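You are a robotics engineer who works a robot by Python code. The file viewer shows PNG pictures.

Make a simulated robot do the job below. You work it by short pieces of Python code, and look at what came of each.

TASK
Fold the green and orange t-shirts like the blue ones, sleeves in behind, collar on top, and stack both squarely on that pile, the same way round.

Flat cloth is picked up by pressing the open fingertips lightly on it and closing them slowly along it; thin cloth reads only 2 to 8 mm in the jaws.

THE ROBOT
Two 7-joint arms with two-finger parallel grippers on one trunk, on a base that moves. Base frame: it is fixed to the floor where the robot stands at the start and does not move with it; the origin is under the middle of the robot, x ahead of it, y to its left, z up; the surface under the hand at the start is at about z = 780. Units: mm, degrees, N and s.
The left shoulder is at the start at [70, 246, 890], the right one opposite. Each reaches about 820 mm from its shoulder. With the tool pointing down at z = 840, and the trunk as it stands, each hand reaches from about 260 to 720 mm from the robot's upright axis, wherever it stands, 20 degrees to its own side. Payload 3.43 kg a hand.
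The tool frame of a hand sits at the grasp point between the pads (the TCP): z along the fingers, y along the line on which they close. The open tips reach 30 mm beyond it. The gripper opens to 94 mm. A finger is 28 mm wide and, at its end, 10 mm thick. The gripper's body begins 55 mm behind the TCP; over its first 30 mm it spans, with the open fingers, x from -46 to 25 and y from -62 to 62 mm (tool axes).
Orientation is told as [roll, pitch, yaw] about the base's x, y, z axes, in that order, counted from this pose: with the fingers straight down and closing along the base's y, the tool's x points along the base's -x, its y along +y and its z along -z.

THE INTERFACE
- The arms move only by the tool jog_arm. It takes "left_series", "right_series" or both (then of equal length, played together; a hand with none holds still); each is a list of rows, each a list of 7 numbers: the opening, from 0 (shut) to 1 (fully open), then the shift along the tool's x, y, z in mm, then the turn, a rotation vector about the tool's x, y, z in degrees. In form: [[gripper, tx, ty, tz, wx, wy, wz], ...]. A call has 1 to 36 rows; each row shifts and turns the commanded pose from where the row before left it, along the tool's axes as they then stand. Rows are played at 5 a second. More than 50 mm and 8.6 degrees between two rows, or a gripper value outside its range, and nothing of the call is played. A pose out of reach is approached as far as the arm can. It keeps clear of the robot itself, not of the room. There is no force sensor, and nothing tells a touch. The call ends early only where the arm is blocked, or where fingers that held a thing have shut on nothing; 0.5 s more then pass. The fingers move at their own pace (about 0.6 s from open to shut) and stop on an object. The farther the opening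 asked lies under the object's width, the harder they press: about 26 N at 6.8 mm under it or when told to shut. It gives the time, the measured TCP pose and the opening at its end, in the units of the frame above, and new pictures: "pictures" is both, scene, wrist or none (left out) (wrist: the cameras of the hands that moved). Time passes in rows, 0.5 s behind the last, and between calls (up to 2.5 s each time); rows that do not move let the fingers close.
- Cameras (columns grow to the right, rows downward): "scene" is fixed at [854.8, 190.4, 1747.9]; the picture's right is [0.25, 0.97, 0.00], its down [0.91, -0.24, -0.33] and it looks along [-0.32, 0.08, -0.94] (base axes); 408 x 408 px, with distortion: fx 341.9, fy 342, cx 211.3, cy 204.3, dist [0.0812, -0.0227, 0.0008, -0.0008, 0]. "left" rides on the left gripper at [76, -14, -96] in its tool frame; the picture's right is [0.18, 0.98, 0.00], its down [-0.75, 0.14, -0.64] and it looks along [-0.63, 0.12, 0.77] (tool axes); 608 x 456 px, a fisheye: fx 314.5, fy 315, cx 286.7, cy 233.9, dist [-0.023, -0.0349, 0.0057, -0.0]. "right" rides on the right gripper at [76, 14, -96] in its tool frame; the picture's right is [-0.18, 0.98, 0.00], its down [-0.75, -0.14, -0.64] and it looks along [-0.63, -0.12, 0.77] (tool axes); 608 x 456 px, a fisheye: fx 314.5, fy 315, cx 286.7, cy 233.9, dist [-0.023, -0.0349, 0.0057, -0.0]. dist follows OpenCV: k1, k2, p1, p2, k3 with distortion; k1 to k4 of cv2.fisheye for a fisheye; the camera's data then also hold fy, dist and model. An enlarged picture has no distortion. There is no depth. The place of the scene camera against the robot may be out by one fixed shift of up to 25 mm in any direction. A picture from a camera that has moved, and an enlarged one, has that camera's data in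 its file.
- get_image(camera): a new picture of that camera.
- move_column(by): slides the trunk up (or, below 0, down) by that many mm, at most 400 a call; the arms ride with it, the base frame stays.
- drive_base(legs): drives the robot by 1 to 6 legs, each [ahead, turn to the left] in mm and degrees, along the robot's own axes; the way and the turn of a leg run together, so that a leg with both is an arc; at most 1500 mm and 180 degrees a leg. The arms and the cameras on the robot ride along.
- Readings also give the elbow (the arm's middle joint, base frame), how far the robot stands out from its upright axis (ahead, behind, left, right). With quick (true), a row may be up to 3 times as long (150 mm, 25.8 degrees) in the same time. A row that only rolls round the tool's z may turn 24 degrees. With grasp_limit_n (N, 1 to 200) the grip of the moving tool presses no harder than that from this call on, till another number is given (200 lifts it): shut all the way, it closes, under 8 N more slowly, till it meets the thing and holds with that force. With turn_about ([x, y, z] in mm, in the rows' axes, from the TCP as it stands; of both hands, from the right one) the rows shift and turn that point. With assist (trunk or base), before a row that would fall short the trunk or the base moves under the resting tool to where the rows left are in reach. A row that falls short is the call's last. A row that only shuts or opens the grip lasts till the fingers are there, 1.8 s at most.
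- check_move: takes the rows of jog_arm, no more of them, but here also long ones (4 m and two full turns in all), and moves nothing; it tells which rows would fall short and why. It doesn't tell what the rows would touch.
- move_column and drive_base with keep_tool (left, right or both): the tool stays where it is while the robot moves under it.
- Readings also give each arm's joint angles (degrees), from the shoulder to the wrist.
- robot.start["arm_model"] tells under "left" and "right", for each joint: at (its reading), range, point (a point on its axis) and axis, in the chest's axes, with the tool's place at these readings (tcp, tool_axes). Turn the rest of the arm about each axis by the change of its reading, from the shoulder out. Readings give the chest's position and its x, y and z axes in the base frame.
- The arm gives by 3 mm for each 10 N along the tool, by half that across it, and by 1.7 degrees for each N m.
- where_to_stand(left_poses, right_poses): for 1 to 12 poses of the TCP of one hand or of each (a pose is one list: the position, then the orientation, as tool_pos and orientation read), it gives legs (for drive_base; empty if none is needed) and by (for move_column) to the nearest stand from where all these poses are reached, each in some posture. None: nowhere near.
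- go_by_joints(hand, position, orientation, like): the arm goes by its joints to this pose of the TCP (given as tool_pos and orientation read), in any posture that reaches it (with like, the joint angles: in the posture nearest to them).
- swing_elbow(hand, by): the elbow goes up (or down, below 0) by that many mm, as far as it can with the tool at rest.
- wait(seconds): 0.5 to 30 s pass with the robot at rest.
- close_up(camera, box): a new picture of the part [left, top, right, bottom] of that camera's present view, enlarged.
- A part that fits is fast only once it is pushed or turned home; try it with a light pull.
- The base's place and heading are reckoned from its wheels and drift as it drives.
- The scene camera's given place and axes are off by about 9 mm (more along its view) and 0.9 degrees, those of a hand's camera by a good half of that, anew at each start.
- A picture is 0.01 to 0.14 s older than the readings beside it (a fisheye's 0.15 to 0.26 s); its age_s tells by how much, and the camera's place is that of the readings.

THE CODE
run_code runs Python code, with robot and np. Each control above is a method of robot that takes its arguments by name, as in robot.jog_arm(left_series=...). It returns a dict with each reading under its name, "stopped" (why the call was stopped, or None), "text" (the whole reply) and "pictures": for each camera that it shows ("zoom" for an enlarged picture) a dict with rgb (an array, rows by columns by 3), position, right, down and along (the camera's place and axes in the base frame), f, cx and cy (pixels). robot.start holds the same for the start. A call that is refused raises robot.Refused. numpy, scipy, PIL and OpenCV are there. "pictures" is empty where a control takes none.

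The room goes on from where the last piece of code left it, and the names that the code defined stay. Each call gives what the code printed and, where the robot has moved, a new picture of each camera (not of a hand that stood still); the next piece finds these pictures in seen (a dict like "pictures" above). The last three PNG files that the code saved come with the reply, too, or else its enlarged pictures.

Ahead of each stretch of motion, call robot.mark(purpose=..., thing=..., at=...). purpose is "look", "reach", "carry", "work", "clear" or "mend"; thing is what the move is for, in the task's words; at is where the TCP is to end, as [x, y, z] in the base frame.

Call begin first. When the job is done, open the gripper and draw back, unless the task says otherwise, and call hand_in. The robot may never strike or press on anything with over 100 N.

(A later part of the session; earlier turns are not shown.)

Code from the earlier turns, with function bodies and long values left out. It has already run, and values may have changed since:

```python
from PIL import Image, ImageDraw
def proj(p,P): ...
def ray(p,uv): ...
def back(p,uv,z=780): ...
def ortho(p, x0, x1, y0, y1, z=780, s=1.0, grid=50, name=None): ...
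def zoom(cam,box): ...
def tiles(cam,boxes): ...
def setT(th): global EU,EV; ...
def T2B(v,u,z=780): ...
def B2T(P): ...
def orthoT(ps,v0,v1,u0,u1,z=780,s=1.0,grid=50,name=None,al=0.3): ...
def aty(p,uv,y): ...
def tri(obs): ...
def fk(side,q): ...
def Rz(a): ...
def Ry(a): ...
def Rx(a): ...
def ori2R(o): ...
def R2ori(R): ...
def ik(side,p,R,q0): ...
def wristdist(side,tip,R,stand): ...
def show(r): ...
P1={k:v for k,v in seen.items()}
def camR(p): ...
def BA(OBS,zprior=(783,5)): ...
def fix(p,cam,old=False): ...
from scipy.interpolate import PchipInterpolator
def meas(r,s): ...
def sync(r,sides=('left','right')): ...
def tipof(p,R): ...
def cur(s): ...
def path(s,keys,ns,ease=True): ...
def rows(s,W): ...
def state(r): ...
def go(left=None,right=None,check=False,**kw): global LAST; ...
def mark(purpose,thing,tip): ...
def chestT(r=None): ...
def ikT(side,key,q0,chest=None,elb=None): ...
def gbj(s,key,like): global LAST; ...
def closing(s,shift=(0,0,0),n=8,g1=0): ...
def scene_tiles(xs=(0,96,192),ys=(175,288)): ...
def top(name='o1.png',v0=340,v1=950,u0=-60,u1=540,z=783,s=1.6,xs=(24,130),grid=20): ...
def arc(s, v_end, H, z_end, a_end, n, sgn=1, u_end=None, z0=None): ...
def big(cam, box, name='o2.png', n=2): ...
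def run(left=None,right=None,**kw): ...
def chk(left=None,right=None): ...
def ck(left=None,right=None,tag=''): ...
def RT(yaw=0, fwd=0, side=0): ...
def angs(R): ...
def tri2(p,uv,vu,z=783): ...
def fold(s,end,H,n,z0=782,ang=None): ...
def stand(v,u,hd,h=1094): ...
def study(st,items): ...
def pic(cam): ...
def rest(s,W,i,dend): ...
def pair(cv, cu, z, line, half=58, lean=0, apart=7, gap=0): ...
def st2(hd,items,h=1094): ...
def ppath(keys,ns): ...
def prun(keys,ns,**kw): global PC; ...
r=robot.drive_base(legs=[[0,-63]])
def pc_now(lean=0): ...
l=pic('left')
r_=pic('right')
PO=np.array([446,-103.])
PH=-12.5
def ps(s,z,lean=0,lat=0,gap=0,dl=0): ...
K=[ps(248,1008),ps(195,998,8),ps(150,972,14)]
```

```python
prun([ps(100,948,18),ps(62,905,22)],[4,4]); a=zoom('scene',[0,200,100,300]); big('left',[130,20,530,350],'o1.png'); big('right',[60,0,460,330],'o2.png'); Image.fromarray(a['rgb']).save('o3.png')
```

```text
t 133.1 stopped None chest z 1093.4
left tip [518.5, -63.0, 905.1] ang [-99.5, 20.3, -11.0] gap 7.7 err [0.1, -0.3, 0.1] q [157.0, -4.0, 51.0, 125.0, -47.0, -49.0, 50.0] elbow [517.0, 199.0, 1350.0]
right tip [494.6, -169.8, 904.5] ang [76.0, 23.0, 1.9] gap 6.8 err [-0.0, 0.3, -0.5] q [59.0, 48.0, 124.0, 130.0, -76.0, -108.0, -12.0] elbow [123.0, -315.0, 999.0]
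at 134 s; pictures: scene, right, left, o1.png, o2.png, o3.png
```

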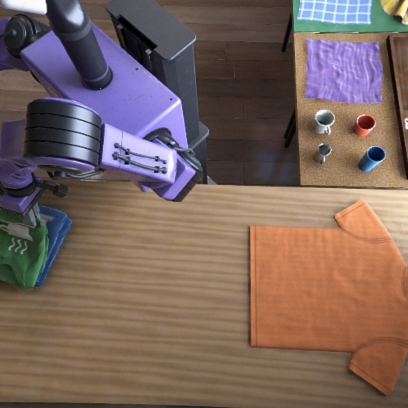

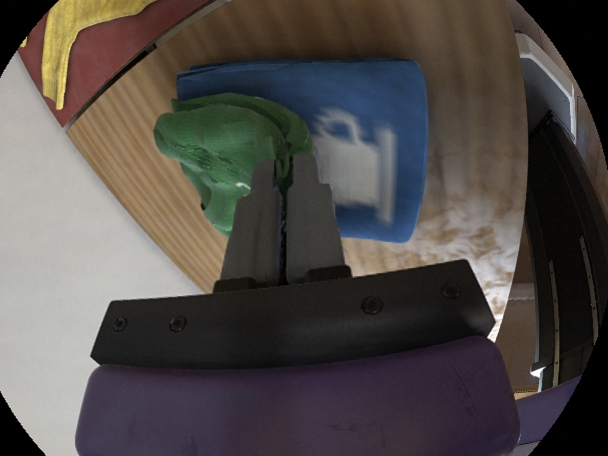

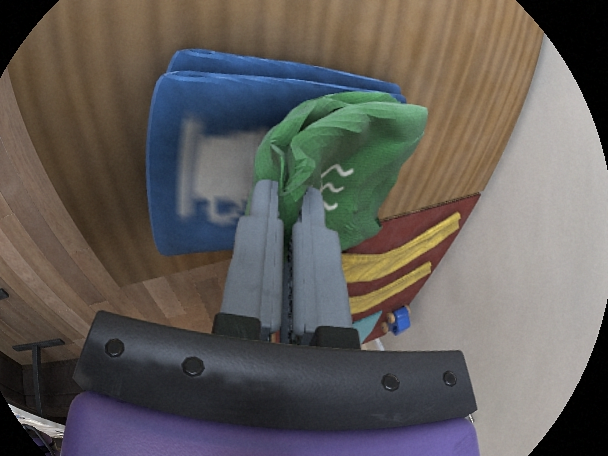

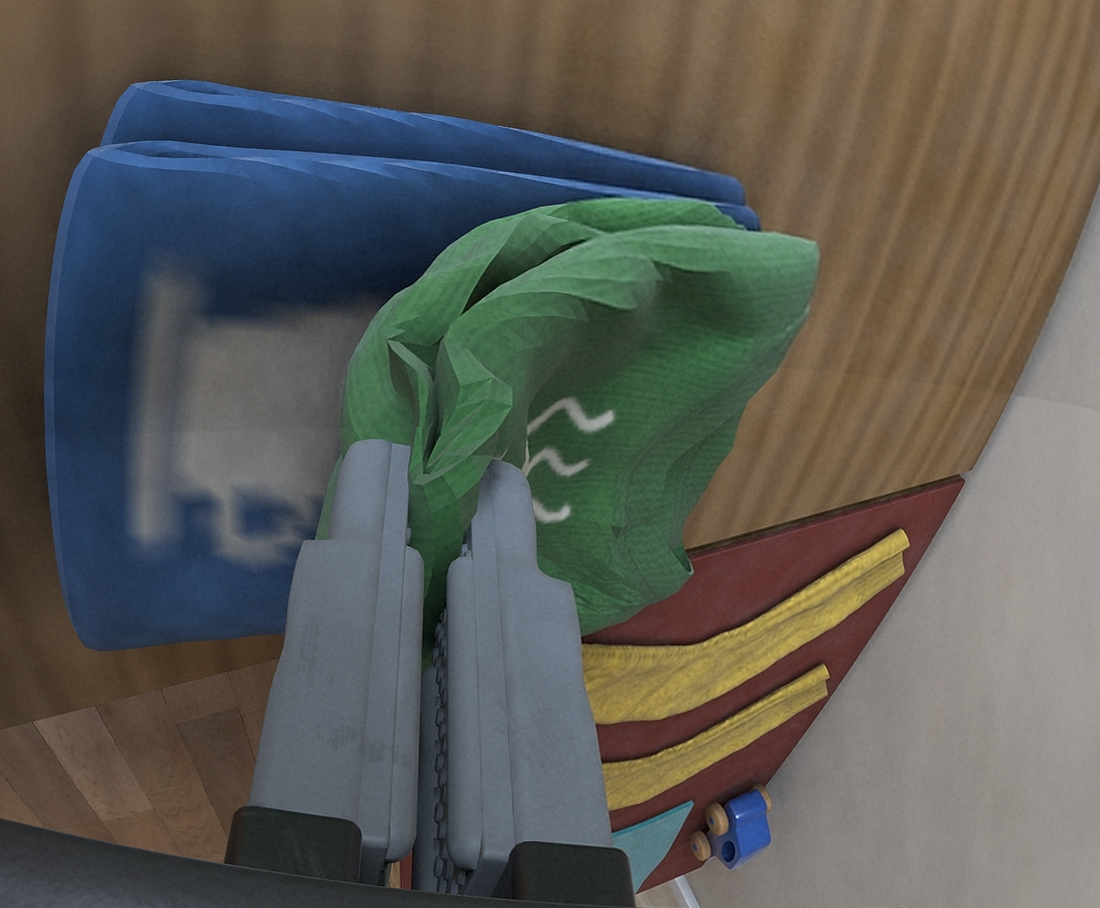

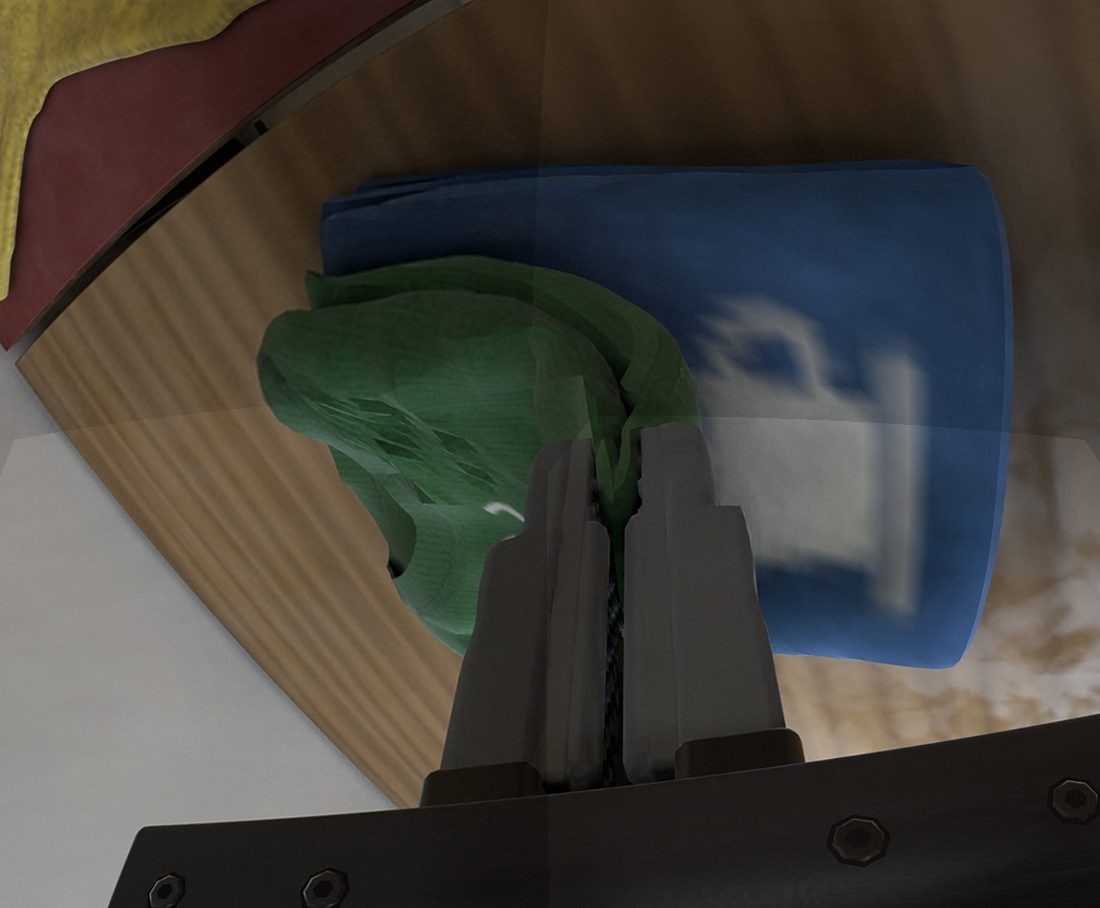

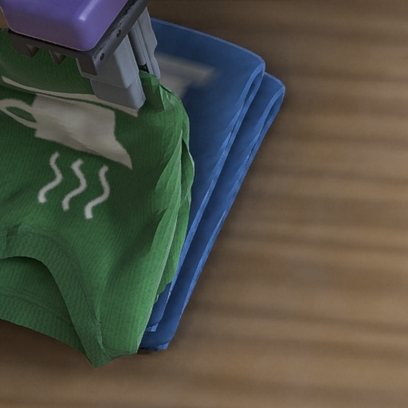

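```python
prun([ps(34,872,25,lat=-2),ps(19,838,27,lat=-3)],[3,4]); a=zoom('scene',[0,195,100,295]); Image.fromarray(a['rgb']).save('o3.png')
```

```text
t 137.1 stopped None chest z 1094.1
left tip [475.4, -56.2, 838.8] ang [-98.4, 25.2, -11.8] gap 7.8 err [-0.4, 0.2, 0.8] q [144.0, -14.0, 57.0, 125.0, -66.0, -58.0, 80.0] elbow [519.0, 132.0, 1306.0]
right tip [451.9, -162.7, 837.9] ang [75.8, 27.7, 0.9] gap 7.0 err [-0.1, 1.0, -0.1] q [41.0, 60.0, 125.0, 140.0, -97.0, -90.0, -20.0] elbow [45.0, -299.0, 981.0]
at 137 s; pictures: scene, right, left, o3.png
```

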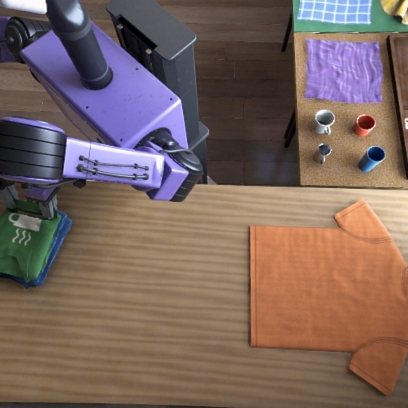

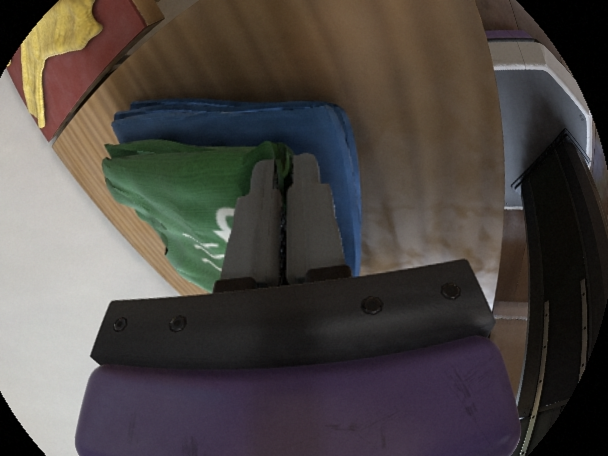

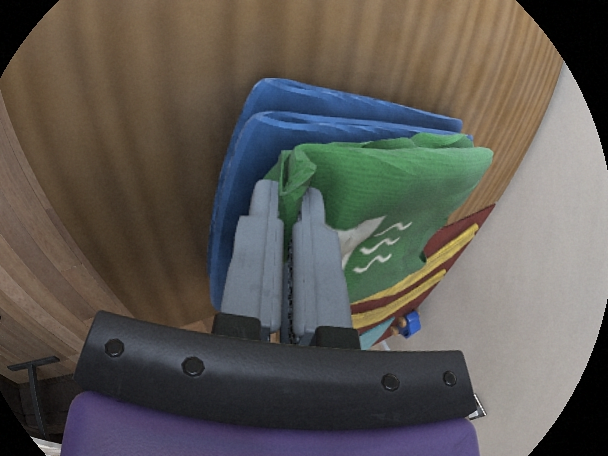

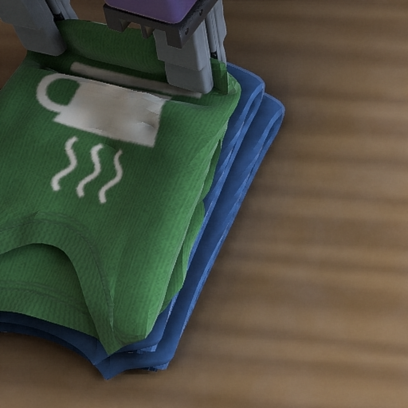

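```python
Lw=fix(zoom('left',[440,365,510,435]),'left'); Image.fromarray(Lw['rgb']).save('o2.png')
Image.fromarray(P1['right']['rgb'][370:440,0:70]).resize((700,700),Image.BICUBIC).save('o3.png')
K=[ps(18,841,27,lat=-3,gap=26),ps(4,856,22,lat=-3,gap=32),ps(15,930,5,lat=0,gap=36)]
mark('clear','green t-shirt',pair(*K[-1][:4])[0])
prun(K,[3,3,5]); a=zoom('scene',[0,195,100,295]); Image.fromarray(a['rgb']).save('o1.png')
```

```text
t 142.9 stopped None chest z 1093.8
left tip [471.7, -52.4, 930.1] ang [-102.0, 3.5, -8.0] gap 36.5 err [-0.8, 0.1, 0.1] q [138.0, 15.0, 64.0, 124.0, -44.0, -66.0, 51.0] elbow [635.0, 222.0, 1298.0]
right tip [448.3, -159.5, 929.8] ang [76.8, 6.6, 5.8] gap 36.4 err [-0.5, 0.5, -0.2] q [72.0, 47.0, 118.0, 126.0, -47.0, -124.0, -1.0] elbow [139.0, -326.0, 1042.0]
at 143 s; pictures: scene, right, left, o2.png, o3.png, o1.png
```

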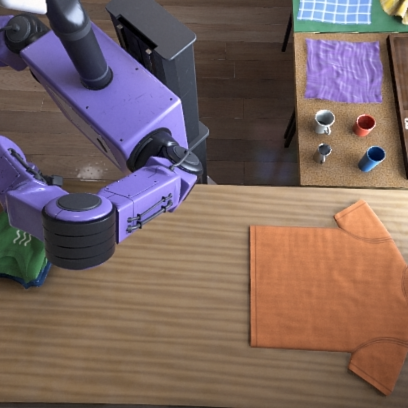

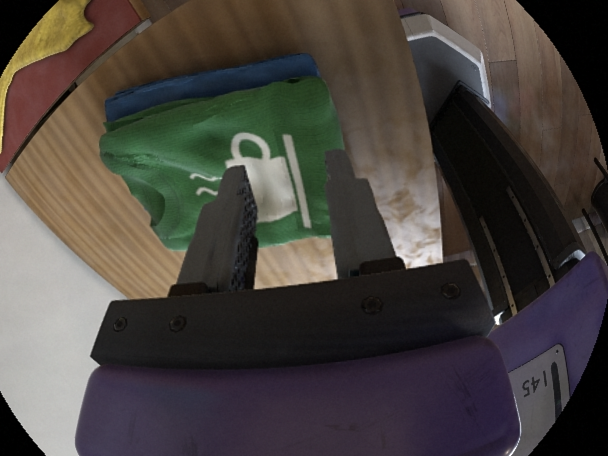

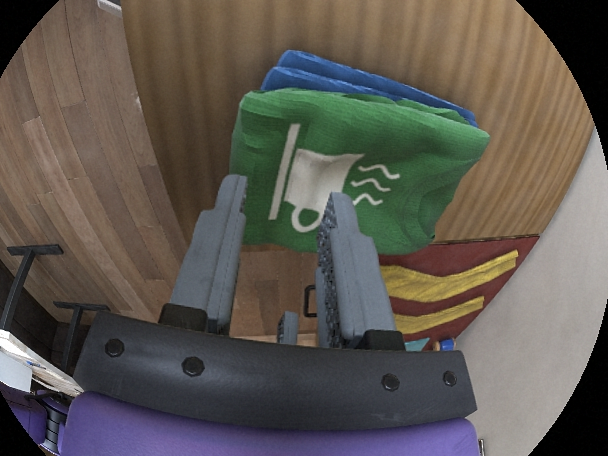

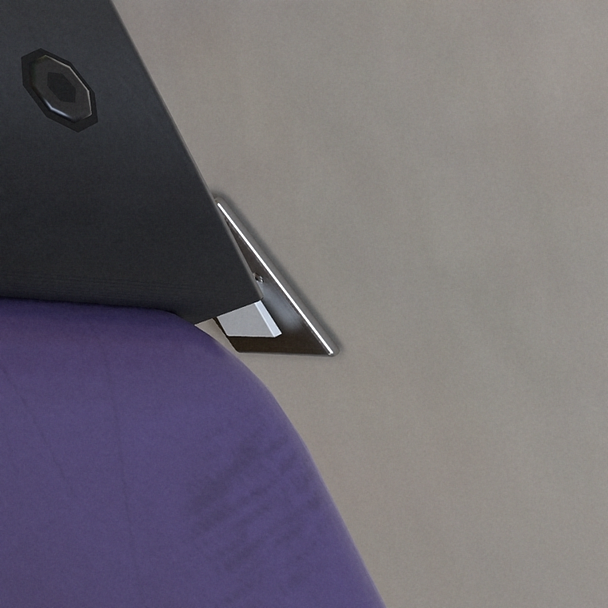

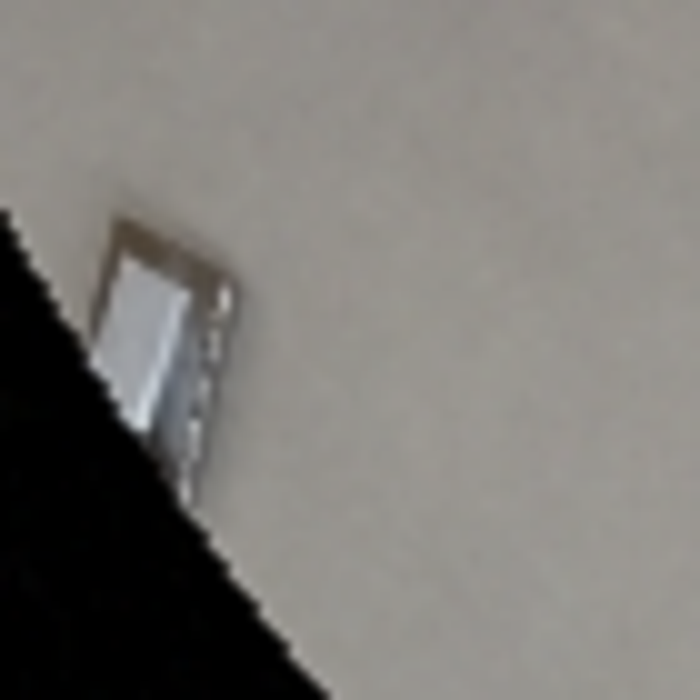

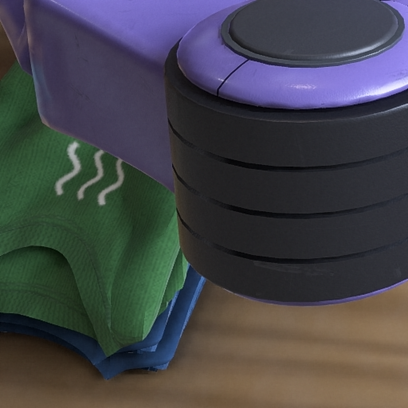

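```python
l=pic('left'); r_=pic('right')
Image.fromarray(np.hstack([orthoT([r_],400,720,-290,30,z=840,s=2,grid=20),orthoT([l],400,720,-290,30,z=840,s=2,grid=20)])).save('o1.png')
for nm,a,b in [('cup L',(293,125),(307,227)),('cup R',(273,218),(287,136))]:
    X,e=tri([(l,a),(r_,b)]); print(nm,B2T(X).round(1),e)
p1=fix(P1['right'],'right')
for a in [(214,193),(338,354)]:
    for b in [(23.7,397.5),(11.8,391),(19,421)]:
        X,e=tri([(Lw,a),(p1,b)]); print(a,b,B2T(X).round(),e)
```

```text
cup L [481.6 -52.2 853.6] [2.0, 2.0]
cup R [ 463.2 -141.7  848.5] [1.0, 1.0]
(214, 193) (23.7, 397.5) [ 958. -713. 1095.] [1.1, 1.1]
(214, 193) (11.8, 391) [ 921. -695. 1096.] [20.3, 20.3]
(214, 193) (19, 421) [ 1203. -1089.  1179.] [11.3, 11.3]
(338, 354) (23.7, 397.5) [ 827. -513. 1116.] [7.9, 7.9]
(338, 354) (11.8, 391) [ 809. -515. 1118.] [8.8, 8.8]
(338, 354) (19, 421) [ 957. -710. 1182.] [1.7, 1.7]
at 143 s; pictures: o1.png
```

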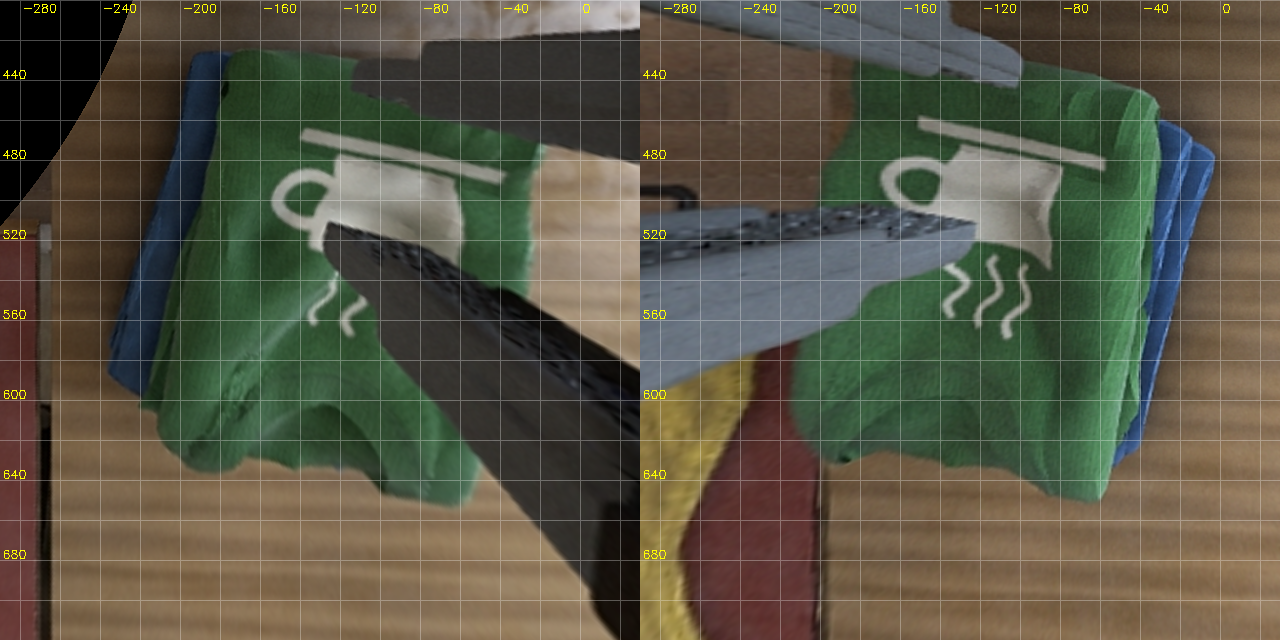

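```python
mark('reach','orange t-shirt, hem',[786,528,830])
r=robot.drive_base(legs=[[0,68]]); LAST=r; sync(r); state(r); print(r['robot x, y, heading'],chestT()[0])
print(cur('left').round(1),cur('right').round(1))
```

```text
t 146.5 stopped None chest z 1093.8
left tip [546.2, 318.1, 930.6] ang [-34.3, 8.9, 0.2] gap 36.5 err [0.0, 0.0, 0.0] q [138.0, 15.0, 64.0, 124.0, -44.0, -66.0, 51.0] elbow [353.0, 571.0, 1299.0]
right tip [636.5, 256.1, 930.0] ang [145.4, -3.0, 8.2] gap 36.4 err [0.0, 0.0, 0.0] q [73.0, 47.0, 117.0, 126.0, -47.0, -124.0, -1.0] elbow [676.0, -93.0, 1043.0]
[275.0, 116.6, 8.9] [ 234.79031612  187.58365455 1093.8       ]
[ 5.462e+02  3.181e+02  9.306e+02 -3.430e+01  8.900e+00  2.000e-01
  3.600e+01] [636.5 256.1 930.  145.4  -3.    8.2  36. ]
at 147 s; pictures: scene, right, left
```

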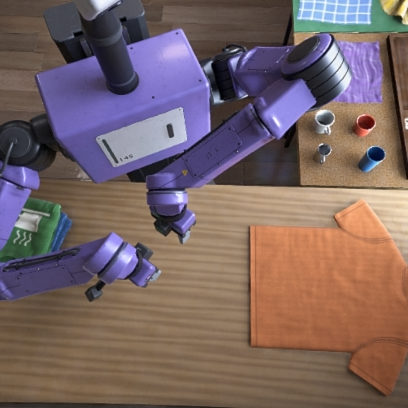

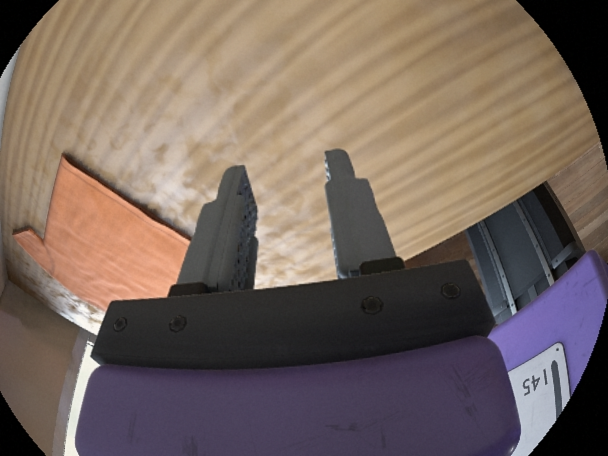

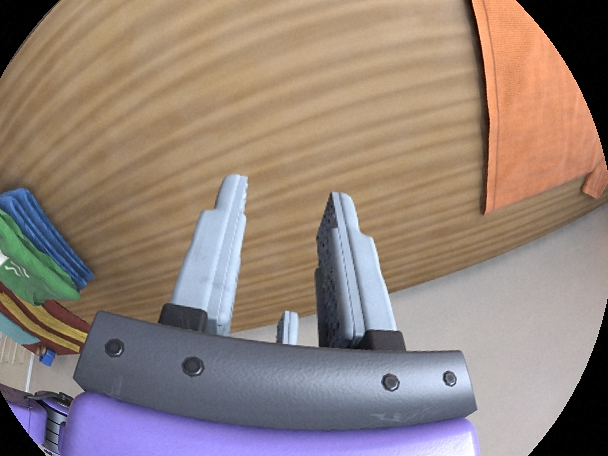

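```python
WL=path('left',[[620,440,915,-22,6,2,35],[720,505,875,-10,4,3,34],[778,526,835,0,3,4,34]],[5,5,5])
WR=path('right',[[600,280,920,156,-2,7,35],[535,410,880,170,0,5,34],[512,526,835,180,0,4,34]],[5,5,5])
run(WL,WR)
l=pic('left'); r_=pic('right')
Image.fromarray(np.hstack([orthoT([r_],440,860,440,640,z=783,s=2,grid=20),orthoT([l],440,860,440,640,z=783,s=2,grid=20)])).save('o1.png')
```

```text
t 150.1 stopped None chest z 1093.5
left tip [777.8, 525.9, 834.5] ang [-0.2, 2.9, 4.1] gap 33.5 err [-0.2, -0.1, -0.5] q [106.0, 4.0, 49.0, 56.0, -35.0, -80.0, 38.0] elbow [451.0, 561.0, 1155.0]
right tip [511.6, 525.5, 834.7] ang [-179.8, -0.0, 3.9] gap 33.4 err [-0.4, -0.5, -0.3] q [66.0, -14.0, 105.0, 76.0, -76.0, -124.0, -29.0] elbow [591.0, 190.0, 990.0]
at 150 s; pictures: scene, right, left, o1.png
```

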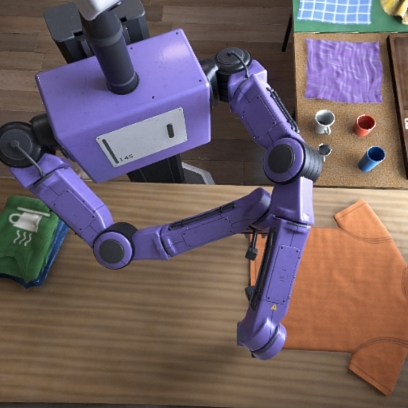

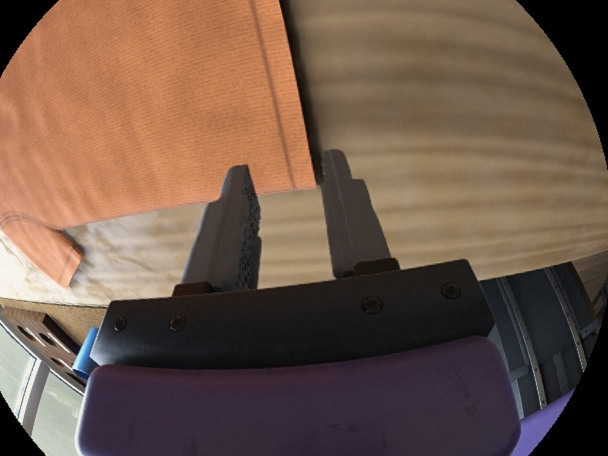

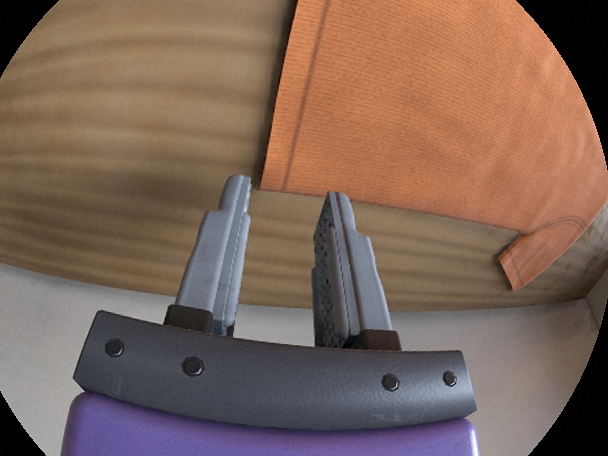

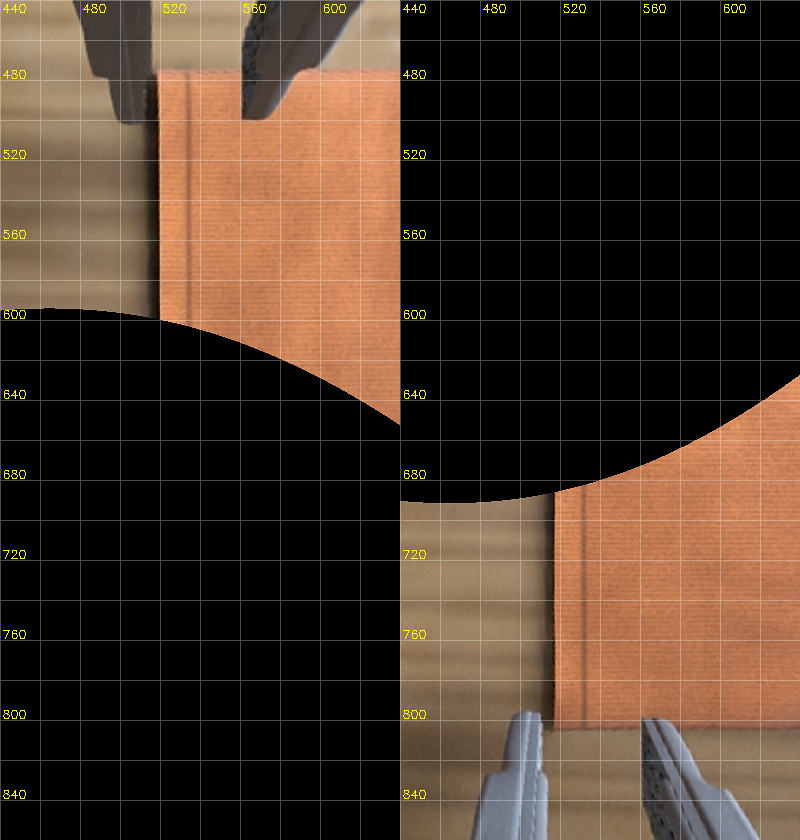

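```python
kL=[777,530.5,778.5,0,2,4,34]; kR=[503,532,778.5,180,0,4,34]
mark('reach','orange t-shirt, hem',kL)
if run(path('left',[kL],[5]),path('right',[kR],[5])):
    mark('work','orange t-shirt, pinch hem',kL)
    go(closing('left',(0,14,0),7),closing('right',(0,14,0),7))
    Za=fix(zoom('left',[200,100,380,280]),'left'); Zb=fix(zoom('right',[200,70,380,250]),'right')
    for uu in (330,300,270):
        ck(path('left',[[770,520,792,0,2,14,0],[755,uu,792,0,8,10,0]],[3,10]),path('right',[[496,521,792,180,0,14,0],[481,uu+1.5,792,180,0,10,0]],[3,10]),tag=uu)
```

```text
t 151.5 stopped None chest z 1094.6
left tip [776.5, 530.3, 780.8] ang [-0.2, 1.8, 4.0] gap 33.5 err [-0.5, -0.2, 2.3] q [99.0, 2.0, 48.0, 51.0, -37.0, -76.0, 35.0] elbow [460.0, 554.0, 1121.0]
right tip [503.8, 531.8, 782.3] ang [-179.8, 0.2, 4.0] gap 33.1 err [0.8, -0.2, 3.8] q [60.0, -15.0, 102.0, 72.0, -86.0, -117.0, -35.0] elbow [575.0, 191.0, 967.0]
t 153.5 stopped None chest z 1094.2
left tip [776.4, 543.9, 781.0] ang [0.3, 2.1, 4.2] gap 3.7 err [-0.6, -0.6, 2.5] q [99.0, 4.0, 47.0, 50.0, -37.0, -76.0, 34.0] elbow [457.0, 560.0, 1121.0]
right tip [503.1, 545.3, 782.3] ang [179.9, 0.0, 4.1] gap 3.1 err [0.1, -0.7, 3.8] q [62.0, -18.0, 102.0, 67.0, -87.0, -115.0, -37.0] elbow [566.0, 202.0, 973.0]
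330 every row is in reach
300 every row is in reach
270 every row is in reach
at 154 s; pictures: scene, right, left, 395_zoom.png, 396_zoom.png
```

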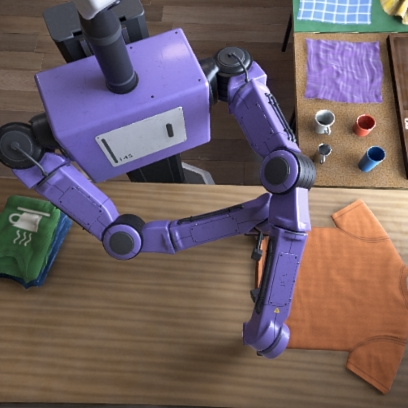

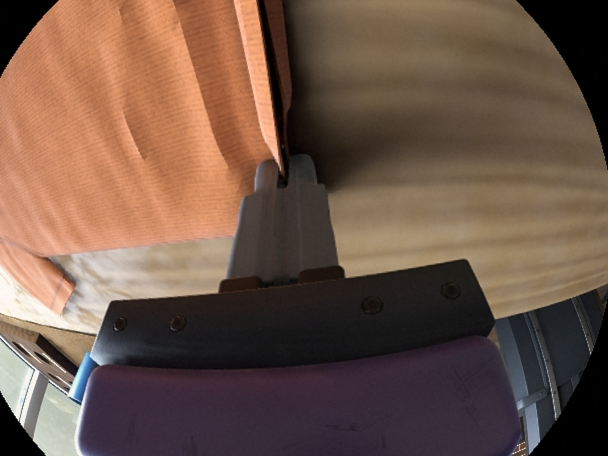

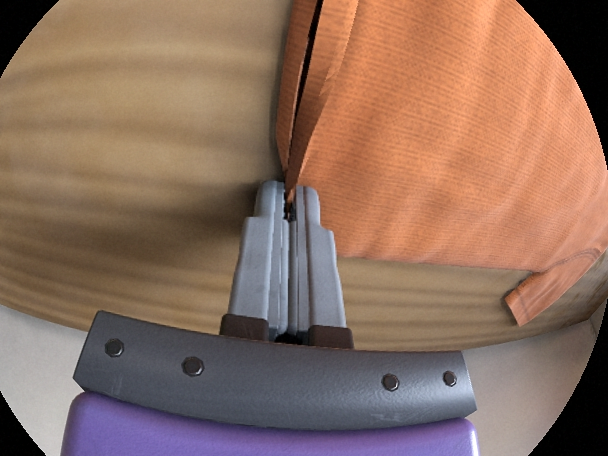

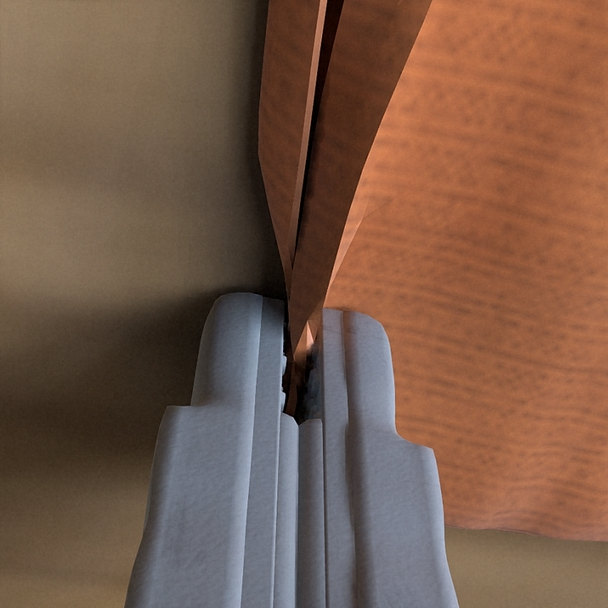

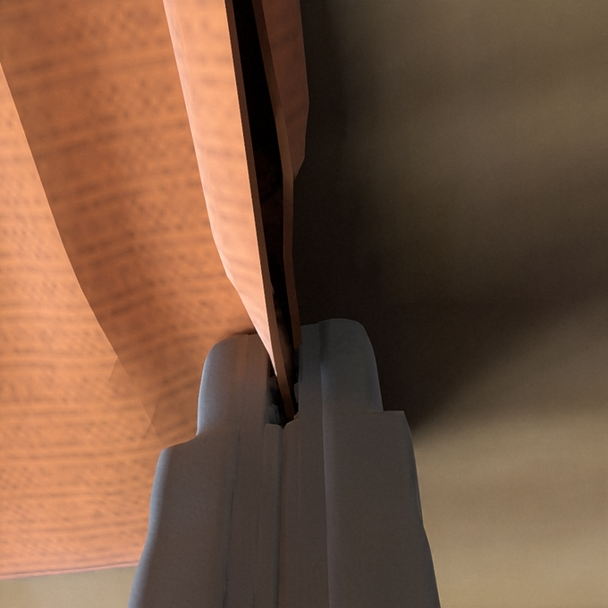

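```python
mark('carry','orange t-shirt',[755,56,790])
run(path('left',[[773,530,790,0,2,10,0],[759,420,792,0,6,12,0],[755,290,792,0,8,10,0]],[2,5,6]),path('right',[[499,531.5,790,180,0,10,0],[485,421.5,792,180,0,12,0],[481,291.5,792,180,0,10,0]],[2,5,6]))
r=robot.drive_base(legs=[[0,-29]],keep_tool='both'); LAST=r; state(r); sync(r); print(r['robot x, y, heading'],chestT()[0],chestT()[1][:,0])
top(u0=200,u1=800,xs=(130,230,288));
```

```text
t 156.7 stopped None chest z 1093.4
left tip [755.2, 290.3, 792.4] ang [0.2, 8.0, 9.9] gap 3.4 err [0.2, 0.3, 0.4] q [103.0, -19.0, 55.0, 60.0, -49.0, -78.0, 72.0] elbow [481.0, 444.0, 1136.0]
right tip [481.2, 291.2, 792.3] ang [179.8, 0.0, 10.1] gap 2.9 err [0.2, -0.3, 0.3] q [54.0, 32.0, 98.0, 138.0, -86.0, -118.0, -16.0] elbow [649.0, -30.0, 942.0]
t 161.8 stopped None chest z 1093.4
left tip [754.7, 292.4, 791.4] ang [0.1, 7.8, 10.0] gap 3.4 err [-0.3, 2.4, -0.6] q [120.0, 16.0, 38.0, 100.0, -56.0, -64.0, 89.0] elbow [581.0, 471.0, 1217.0]
right tip [480.9, 291.9, 792.0] ang [-179.9, -0.0, 9.7] gap 2.9 err [-0.1, 0.4, 0.0] q [55.0, 4.0, 95.0, 117.0, -83.0, -120.0, -37.0] elbow [529.0, -68.0, 929.0]
[277.5, 115.7, -19.7] [ 234.79031612  187.58365455 1093.4       ] [ 9.97944546e-01 -6.38007365e-02 -1.00000000e-04]
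at 162 s; pictures: scene, right, left, o1.png
```

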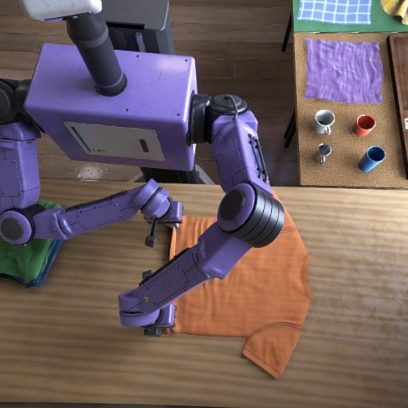

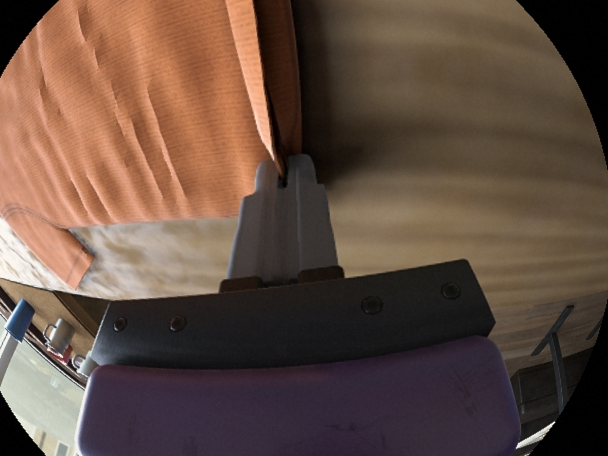

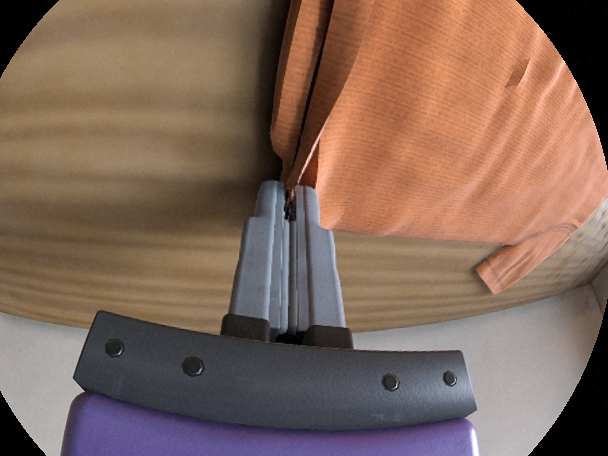

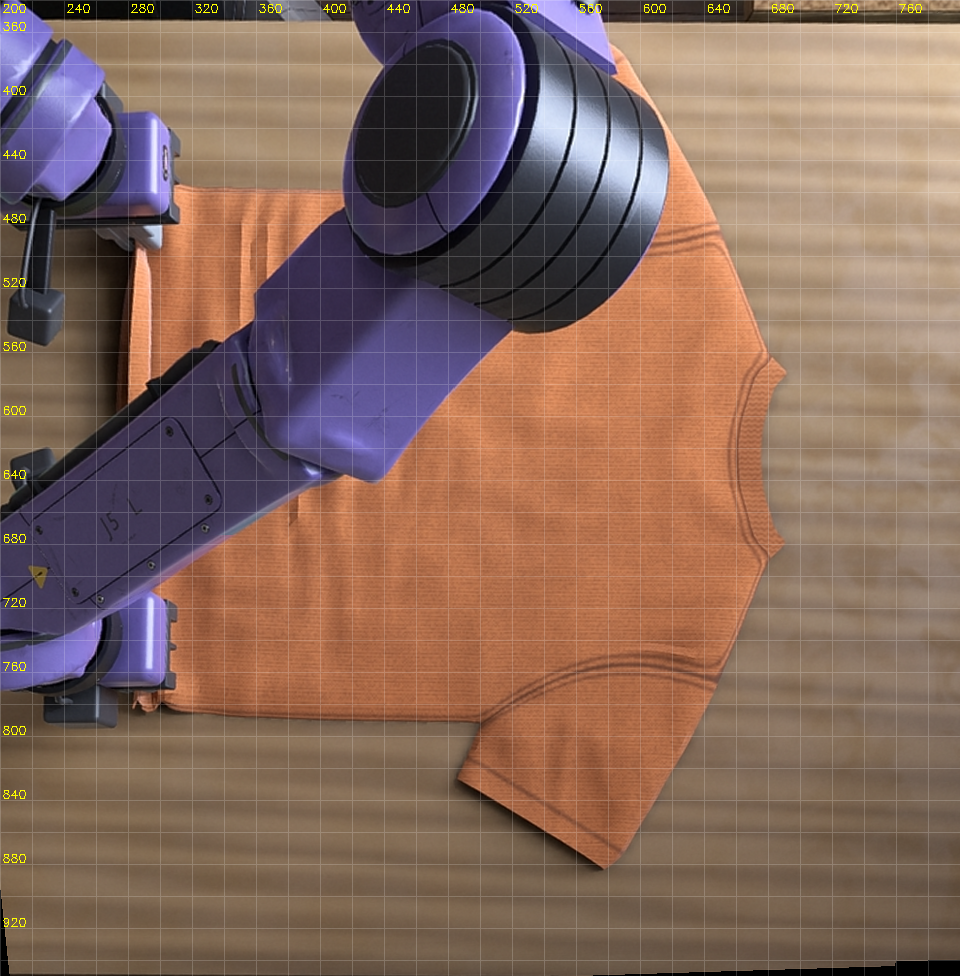

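```python
r=robot.swing_elbow(hand='right',by=250); LAST=r; state(r)
WL=path('left',[[756,76,791,0,10,10,0]],[10]); WR=path('right',[[482,77,791,180,-4,8,0]],[10])
ck(WL,WR)
```

```text
t 163.6 stopped None chest z 1093.8
left tip [754.5, 292.7, 791.6] ang [0.1, 7.8, 10.0] gap 3.4 err [-0.2, 0.4, 0.2] q [120.0, 15.0, 38.0, 99.0, -56.0, -64.0, 89.0] elbow [581.0, 471.0, 1217.0]
right tip [480.9, 292.0, 792.0] ang [180.0, 0.1, 9.6] gap 2.9 err [-0.1, 0.0, -0.0] q [108.0, -5.0, 67.0, 117.0, -72.0, -60.0, -48.0] elbow [567.0, -26.0, 1173.0]
 right hand would fall short: row 5, 6, 7, 8, 9, 10 (row 5: joint 6, 7 at its end (1 is at the shoulder); short by 20.0 mm and 34.0 degrees; the last pose is in reach with the trunk moved by 50.0 mm; with assist the robot looks for a place from which the rows a
at 164 s; pictures: scene
```

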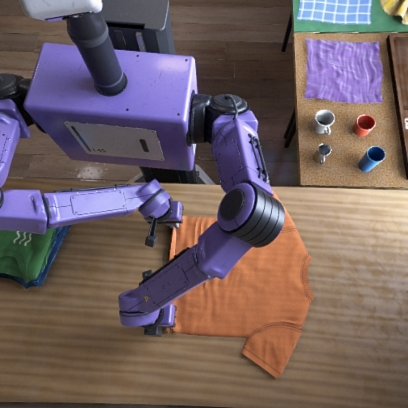

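```python
r=robot.move_column(by=95,keep_tool='both'); LAST=r; state(r); sync(r)
WL=path('left',[[756,76,791,0,10,10,0]],[10]); WR=path('right',[[482,77,791,180,-4,8,0]],[10])
mark('carry','orange t-shirt',WL[-1])
run(WL,WR); top();
```

```text
t 165.8 stopped None chest z 1187.0
left tip [754.4, 292.4, 790.5] ang [0.1, 7.8, 10.0] gap 3.4 err [-0.3, 0.0, -0.9] q [108.0, 10.0, 35.0, 92.0, -66.0, -55.0, 91.0] elbow [603.0, 447.0, 1252.0]
right tip [480.9, 291.9, 791.3] ang [-179.9, -0.0, 9.7] gap 2.9 err [0.0, 0.0, -0.7] q [98.0, -12.0, 56.0, 109.0, -87.0, -52.0, -46.0] elbow [572.0, 2.0, 1209.0]
NOT RUN: right hand would fall short: row 4, 5, 6, 7, 8 (row 4: the arm would meet the robot's body; short by 4.0 mm and 8.0 degrees; another posture of the arm reaches the last pose; with assist the robot looks for a place from which the rows are in reach)
at 166 s; pictures: scene, o1.png
```

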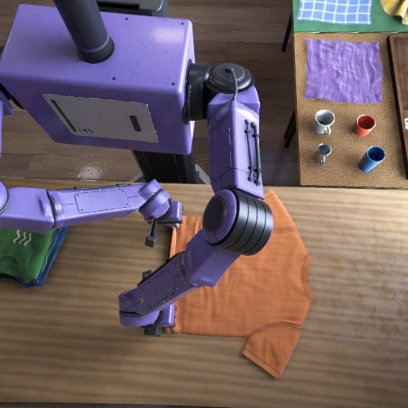

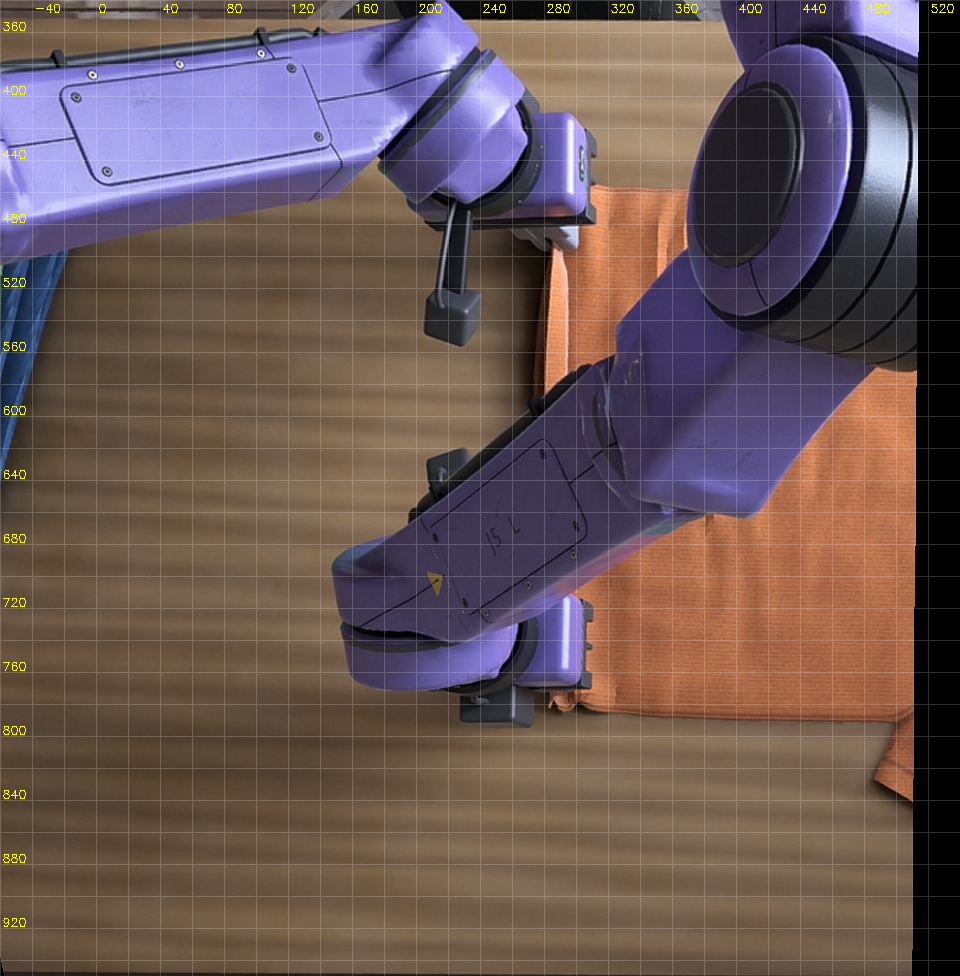

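```python
for fw,sd in [(-4,0),(-10,0),(-4,-6),(-12,-5)]:
    WR=path('right',[[482,77,791,180,fw,sd,0]],[10]); ck(WL,WR,tag=(fw,sd))
    W2=WR.copy(); x=np.minimum(1,np.arange(1,11)/3); c=cur('right'); W2[:,4]=c[4]+(fw-c[4])*x; W2[:,5]=c[5]+(sd-c[5])*x; ck(WL,W2,tag=('early',fw,sd))
```

```text
(-4, 0) right hand would fall short: row 4, 5, 6, 7, 8 (row 4: joint 7 at its end (1 is at the shoulder); short by 5.0 mm and 9.0 degrees; another posture of the arm reaches the last pose; with assist the robot looks for a place from which the rows are in reach)
('early', -4, 0) right hand would fall short: row 4, 5, 6, 7, 8, 9 (row 4: joint 7 at its end (1 is at the shoulder); short by 5.0 mm and 9.0 degrees; another posture of the arm reaches the last pose; with assist the robot looks for a place from which the rows are in reach)
(-10, 0) right hand would fall short: row 4, 5, 6, 7, 8 (row 4: joint 7 at its end (1 is at the shoulder); short by 8.0 mm and 13.0 degrees; another posture of the arm reaches the last pose; with assist the robot looks for a place from which the rows are in reach)
('early', -10, 0) right hand would fall short: row 4, 5, 6, 7, 8 (row 4: joint 6, 7 at its end (1 is at the shoulder); short by 3.0 mm and 5.0 degrees; another posture of the arm reaches the last pose; with assist the robot looks for a place from which the rows are in reach)
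(-4, -6) right hand would fall short: row 4, 5, 6, 7, 8, 9 (row 4: joint 7 at its end (1 is at the shoulder); short by 4.0 mm and 9.0 degrees; another posture of the arm reaches the last pose; with assist the robot looks for a place from which the rows are in reach)
('early', -4, -6) right hand would fall short: row 5, 6, 7, 8, 9 (row 5: joint 6, 7 at its end (1 is at the shoulder); short by 24.0 mm and 40.0 degrees; another posture of the arm reaches the last pose; with assist the robot looks for a place from which the rows are in reach)
(-12, -5) right hand would fall short: row 4, 5, 6, 7, 8 (row 4: joint 7 at its end (1 is at the shoulder); short by 7.0 mm and 13.0 degrees; another posture of the arm reaches the last pose; with assist the robot looks for a place from which the rows are in reach)
('early', -12, -5) right hand would fall short: row 5, 6, 7, 8, 9 (row 5: joint 6, 7 at its end (1 is at the shoulder); short by 23.0 mm and 39.0 degrees; another posture of the arm reaches the last pose; with assist the robot looks for a place from which the rows are in reach)
at 166 s; pictures: scene
```

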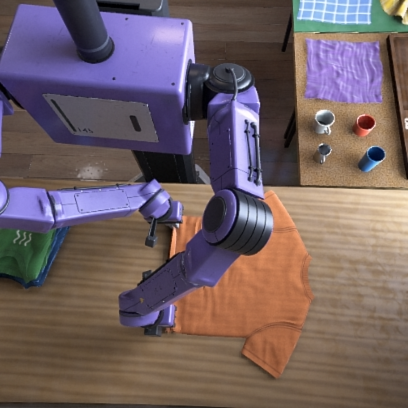

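```python
def path(s,keys,ns,ease=True):
    K=np.vstack([cur(s)]+[np.array(k,float) for k in keys]); K[:,3]=np.degrees(np.unwrap(np.radians(K[:,3])))
    t=np.r_[0,np.cumsum(ns)]; N=int(t[-1]); tt=np.arange(1,N+1,dtype=float)
    if len(K)==2:
        x=tt/N
        if ease: x=0.5*x+0.5*(3*x*x-2*x**3)
        return K[0]+(K[1]-K[0])*x[:,None]
    return PchipInterpolator(t,K,axis=0)(tt)
WL=path('left',[[756,76,791,0,10,10,0]],[10]); WR=path('right',[[482,77,791,180,-4,8,0]],[10])
run(WL,WR); top();
```

```text
t 168.2 stopped None chest z 1188.0
left tip [755.3, 75.7, 791.7] ang [0.2, 9.9, 9.8] gap 3.4 err [-0.7, -0.3, 0.7] q [90.0, -19.0, 49.0, 52.0, -55.0, -76.0, 96.0] elbow [579.0, 298.0, 1167.0]
right tip [481.7, 76.9, 791.6] ang [180.0, -3.9, 8.2] gap 2.9 err [-0.3, -0.1, 0.6] q [109.0, 24.0, 35.0, 135.0, -102.0, -42.0, -60.0] elbow [548.0, -179.0, 1253.0]
at 168 s; pictures: scene, right, left, o1.png
```

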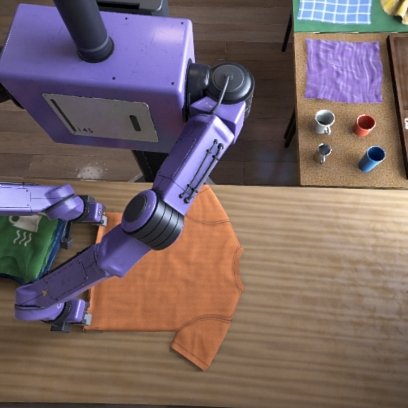

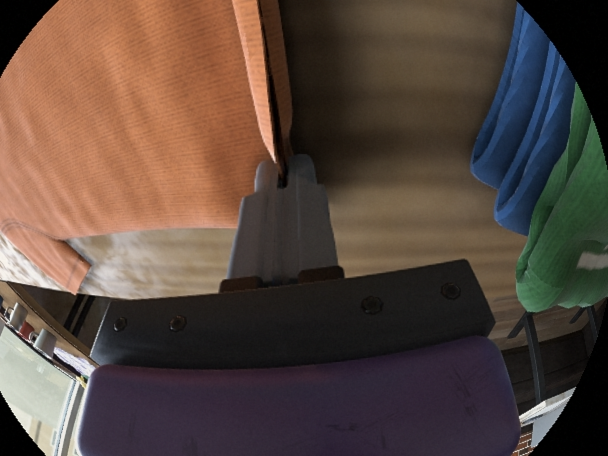

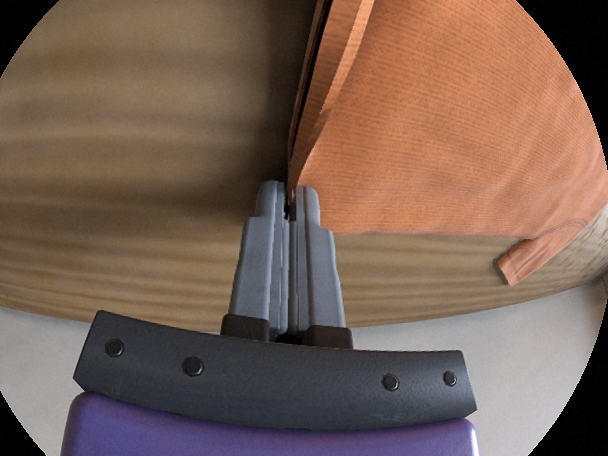

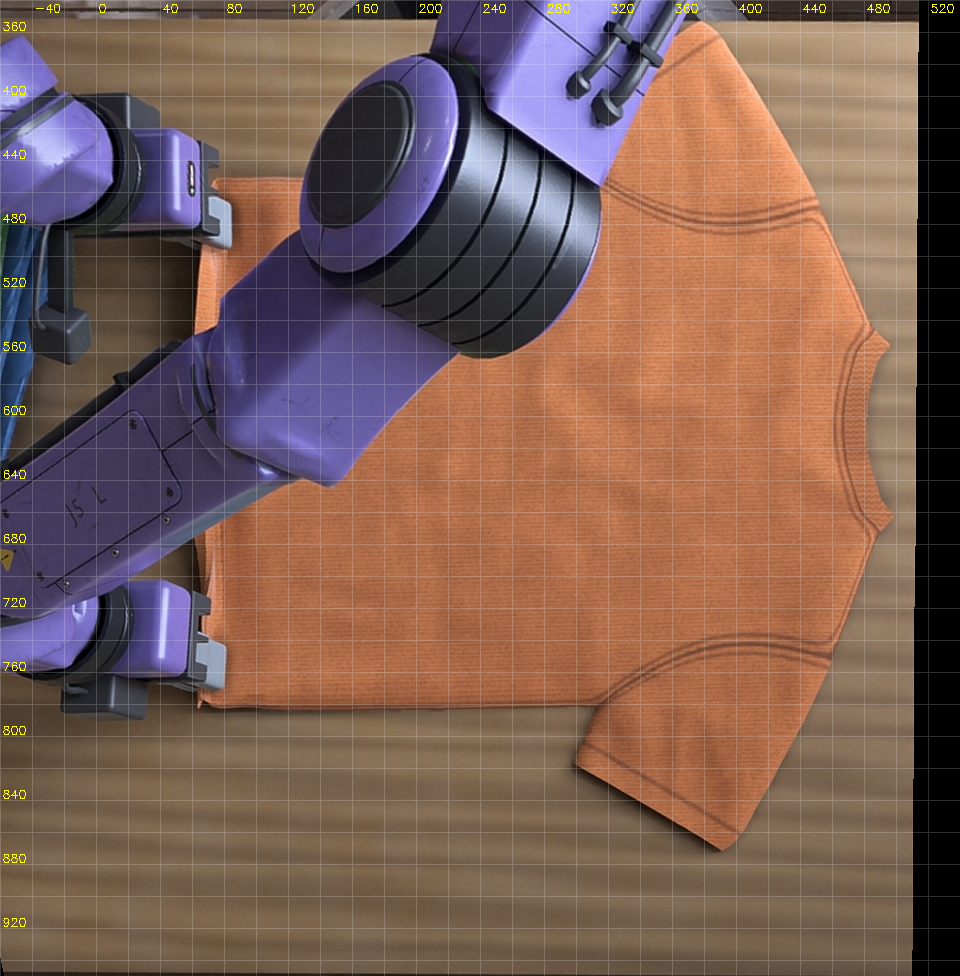

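```python
WL=path('left',[[768,62,790,0,12,6,0],[768,61,790,0,12,3,22],[768,38,794,0,12,-3,26],[768,50,850,-14,10,-2,30],[800,220,870,-55,4,0,36],[862,374,835,-90,-2,0,40]],[3,2,3,3,6,6])
WR=path('right',[[494,63,790,180,-4,5,0],[494,62,790,180,-4,2,22],[494,39,794,180,-4,-3,26],[505,42,855,166,-4,-2,30],[660,46,880,125,-4,0,32],[778,47,835,90,-4,0,34]],[3,2,3,3,6,6])
mark('clear','orange t-shirt, hem',WL[10])
r=run(WL[:11],WR[:11])
if r: top();
```

```text
t 171.2 stopped None chest z 1188.3
left tip [768.5, 50.2, 851.1] ang [-13.9, 10.0, -1.9] gap 30.4 err [0.5, 0.2, 1.1] q [96.0, -11.0, 57.0, 62.0, -58.0, -69.0, 79.0] elbow [594.0, 333.0, 1204.0]
right tip [504.6, 41.8, 855.4] ang [166.0, -3.9, -1.9] gap 30.8 err [-0.4, -0.2, 0.4] q [125.0, 23.0, 36.0, 138.0, -75.0, -51.0, -59.0] elbow [520.0, -175.0, 1325.0]
at 171 s; pictures: scene, right, left, o1.png
```

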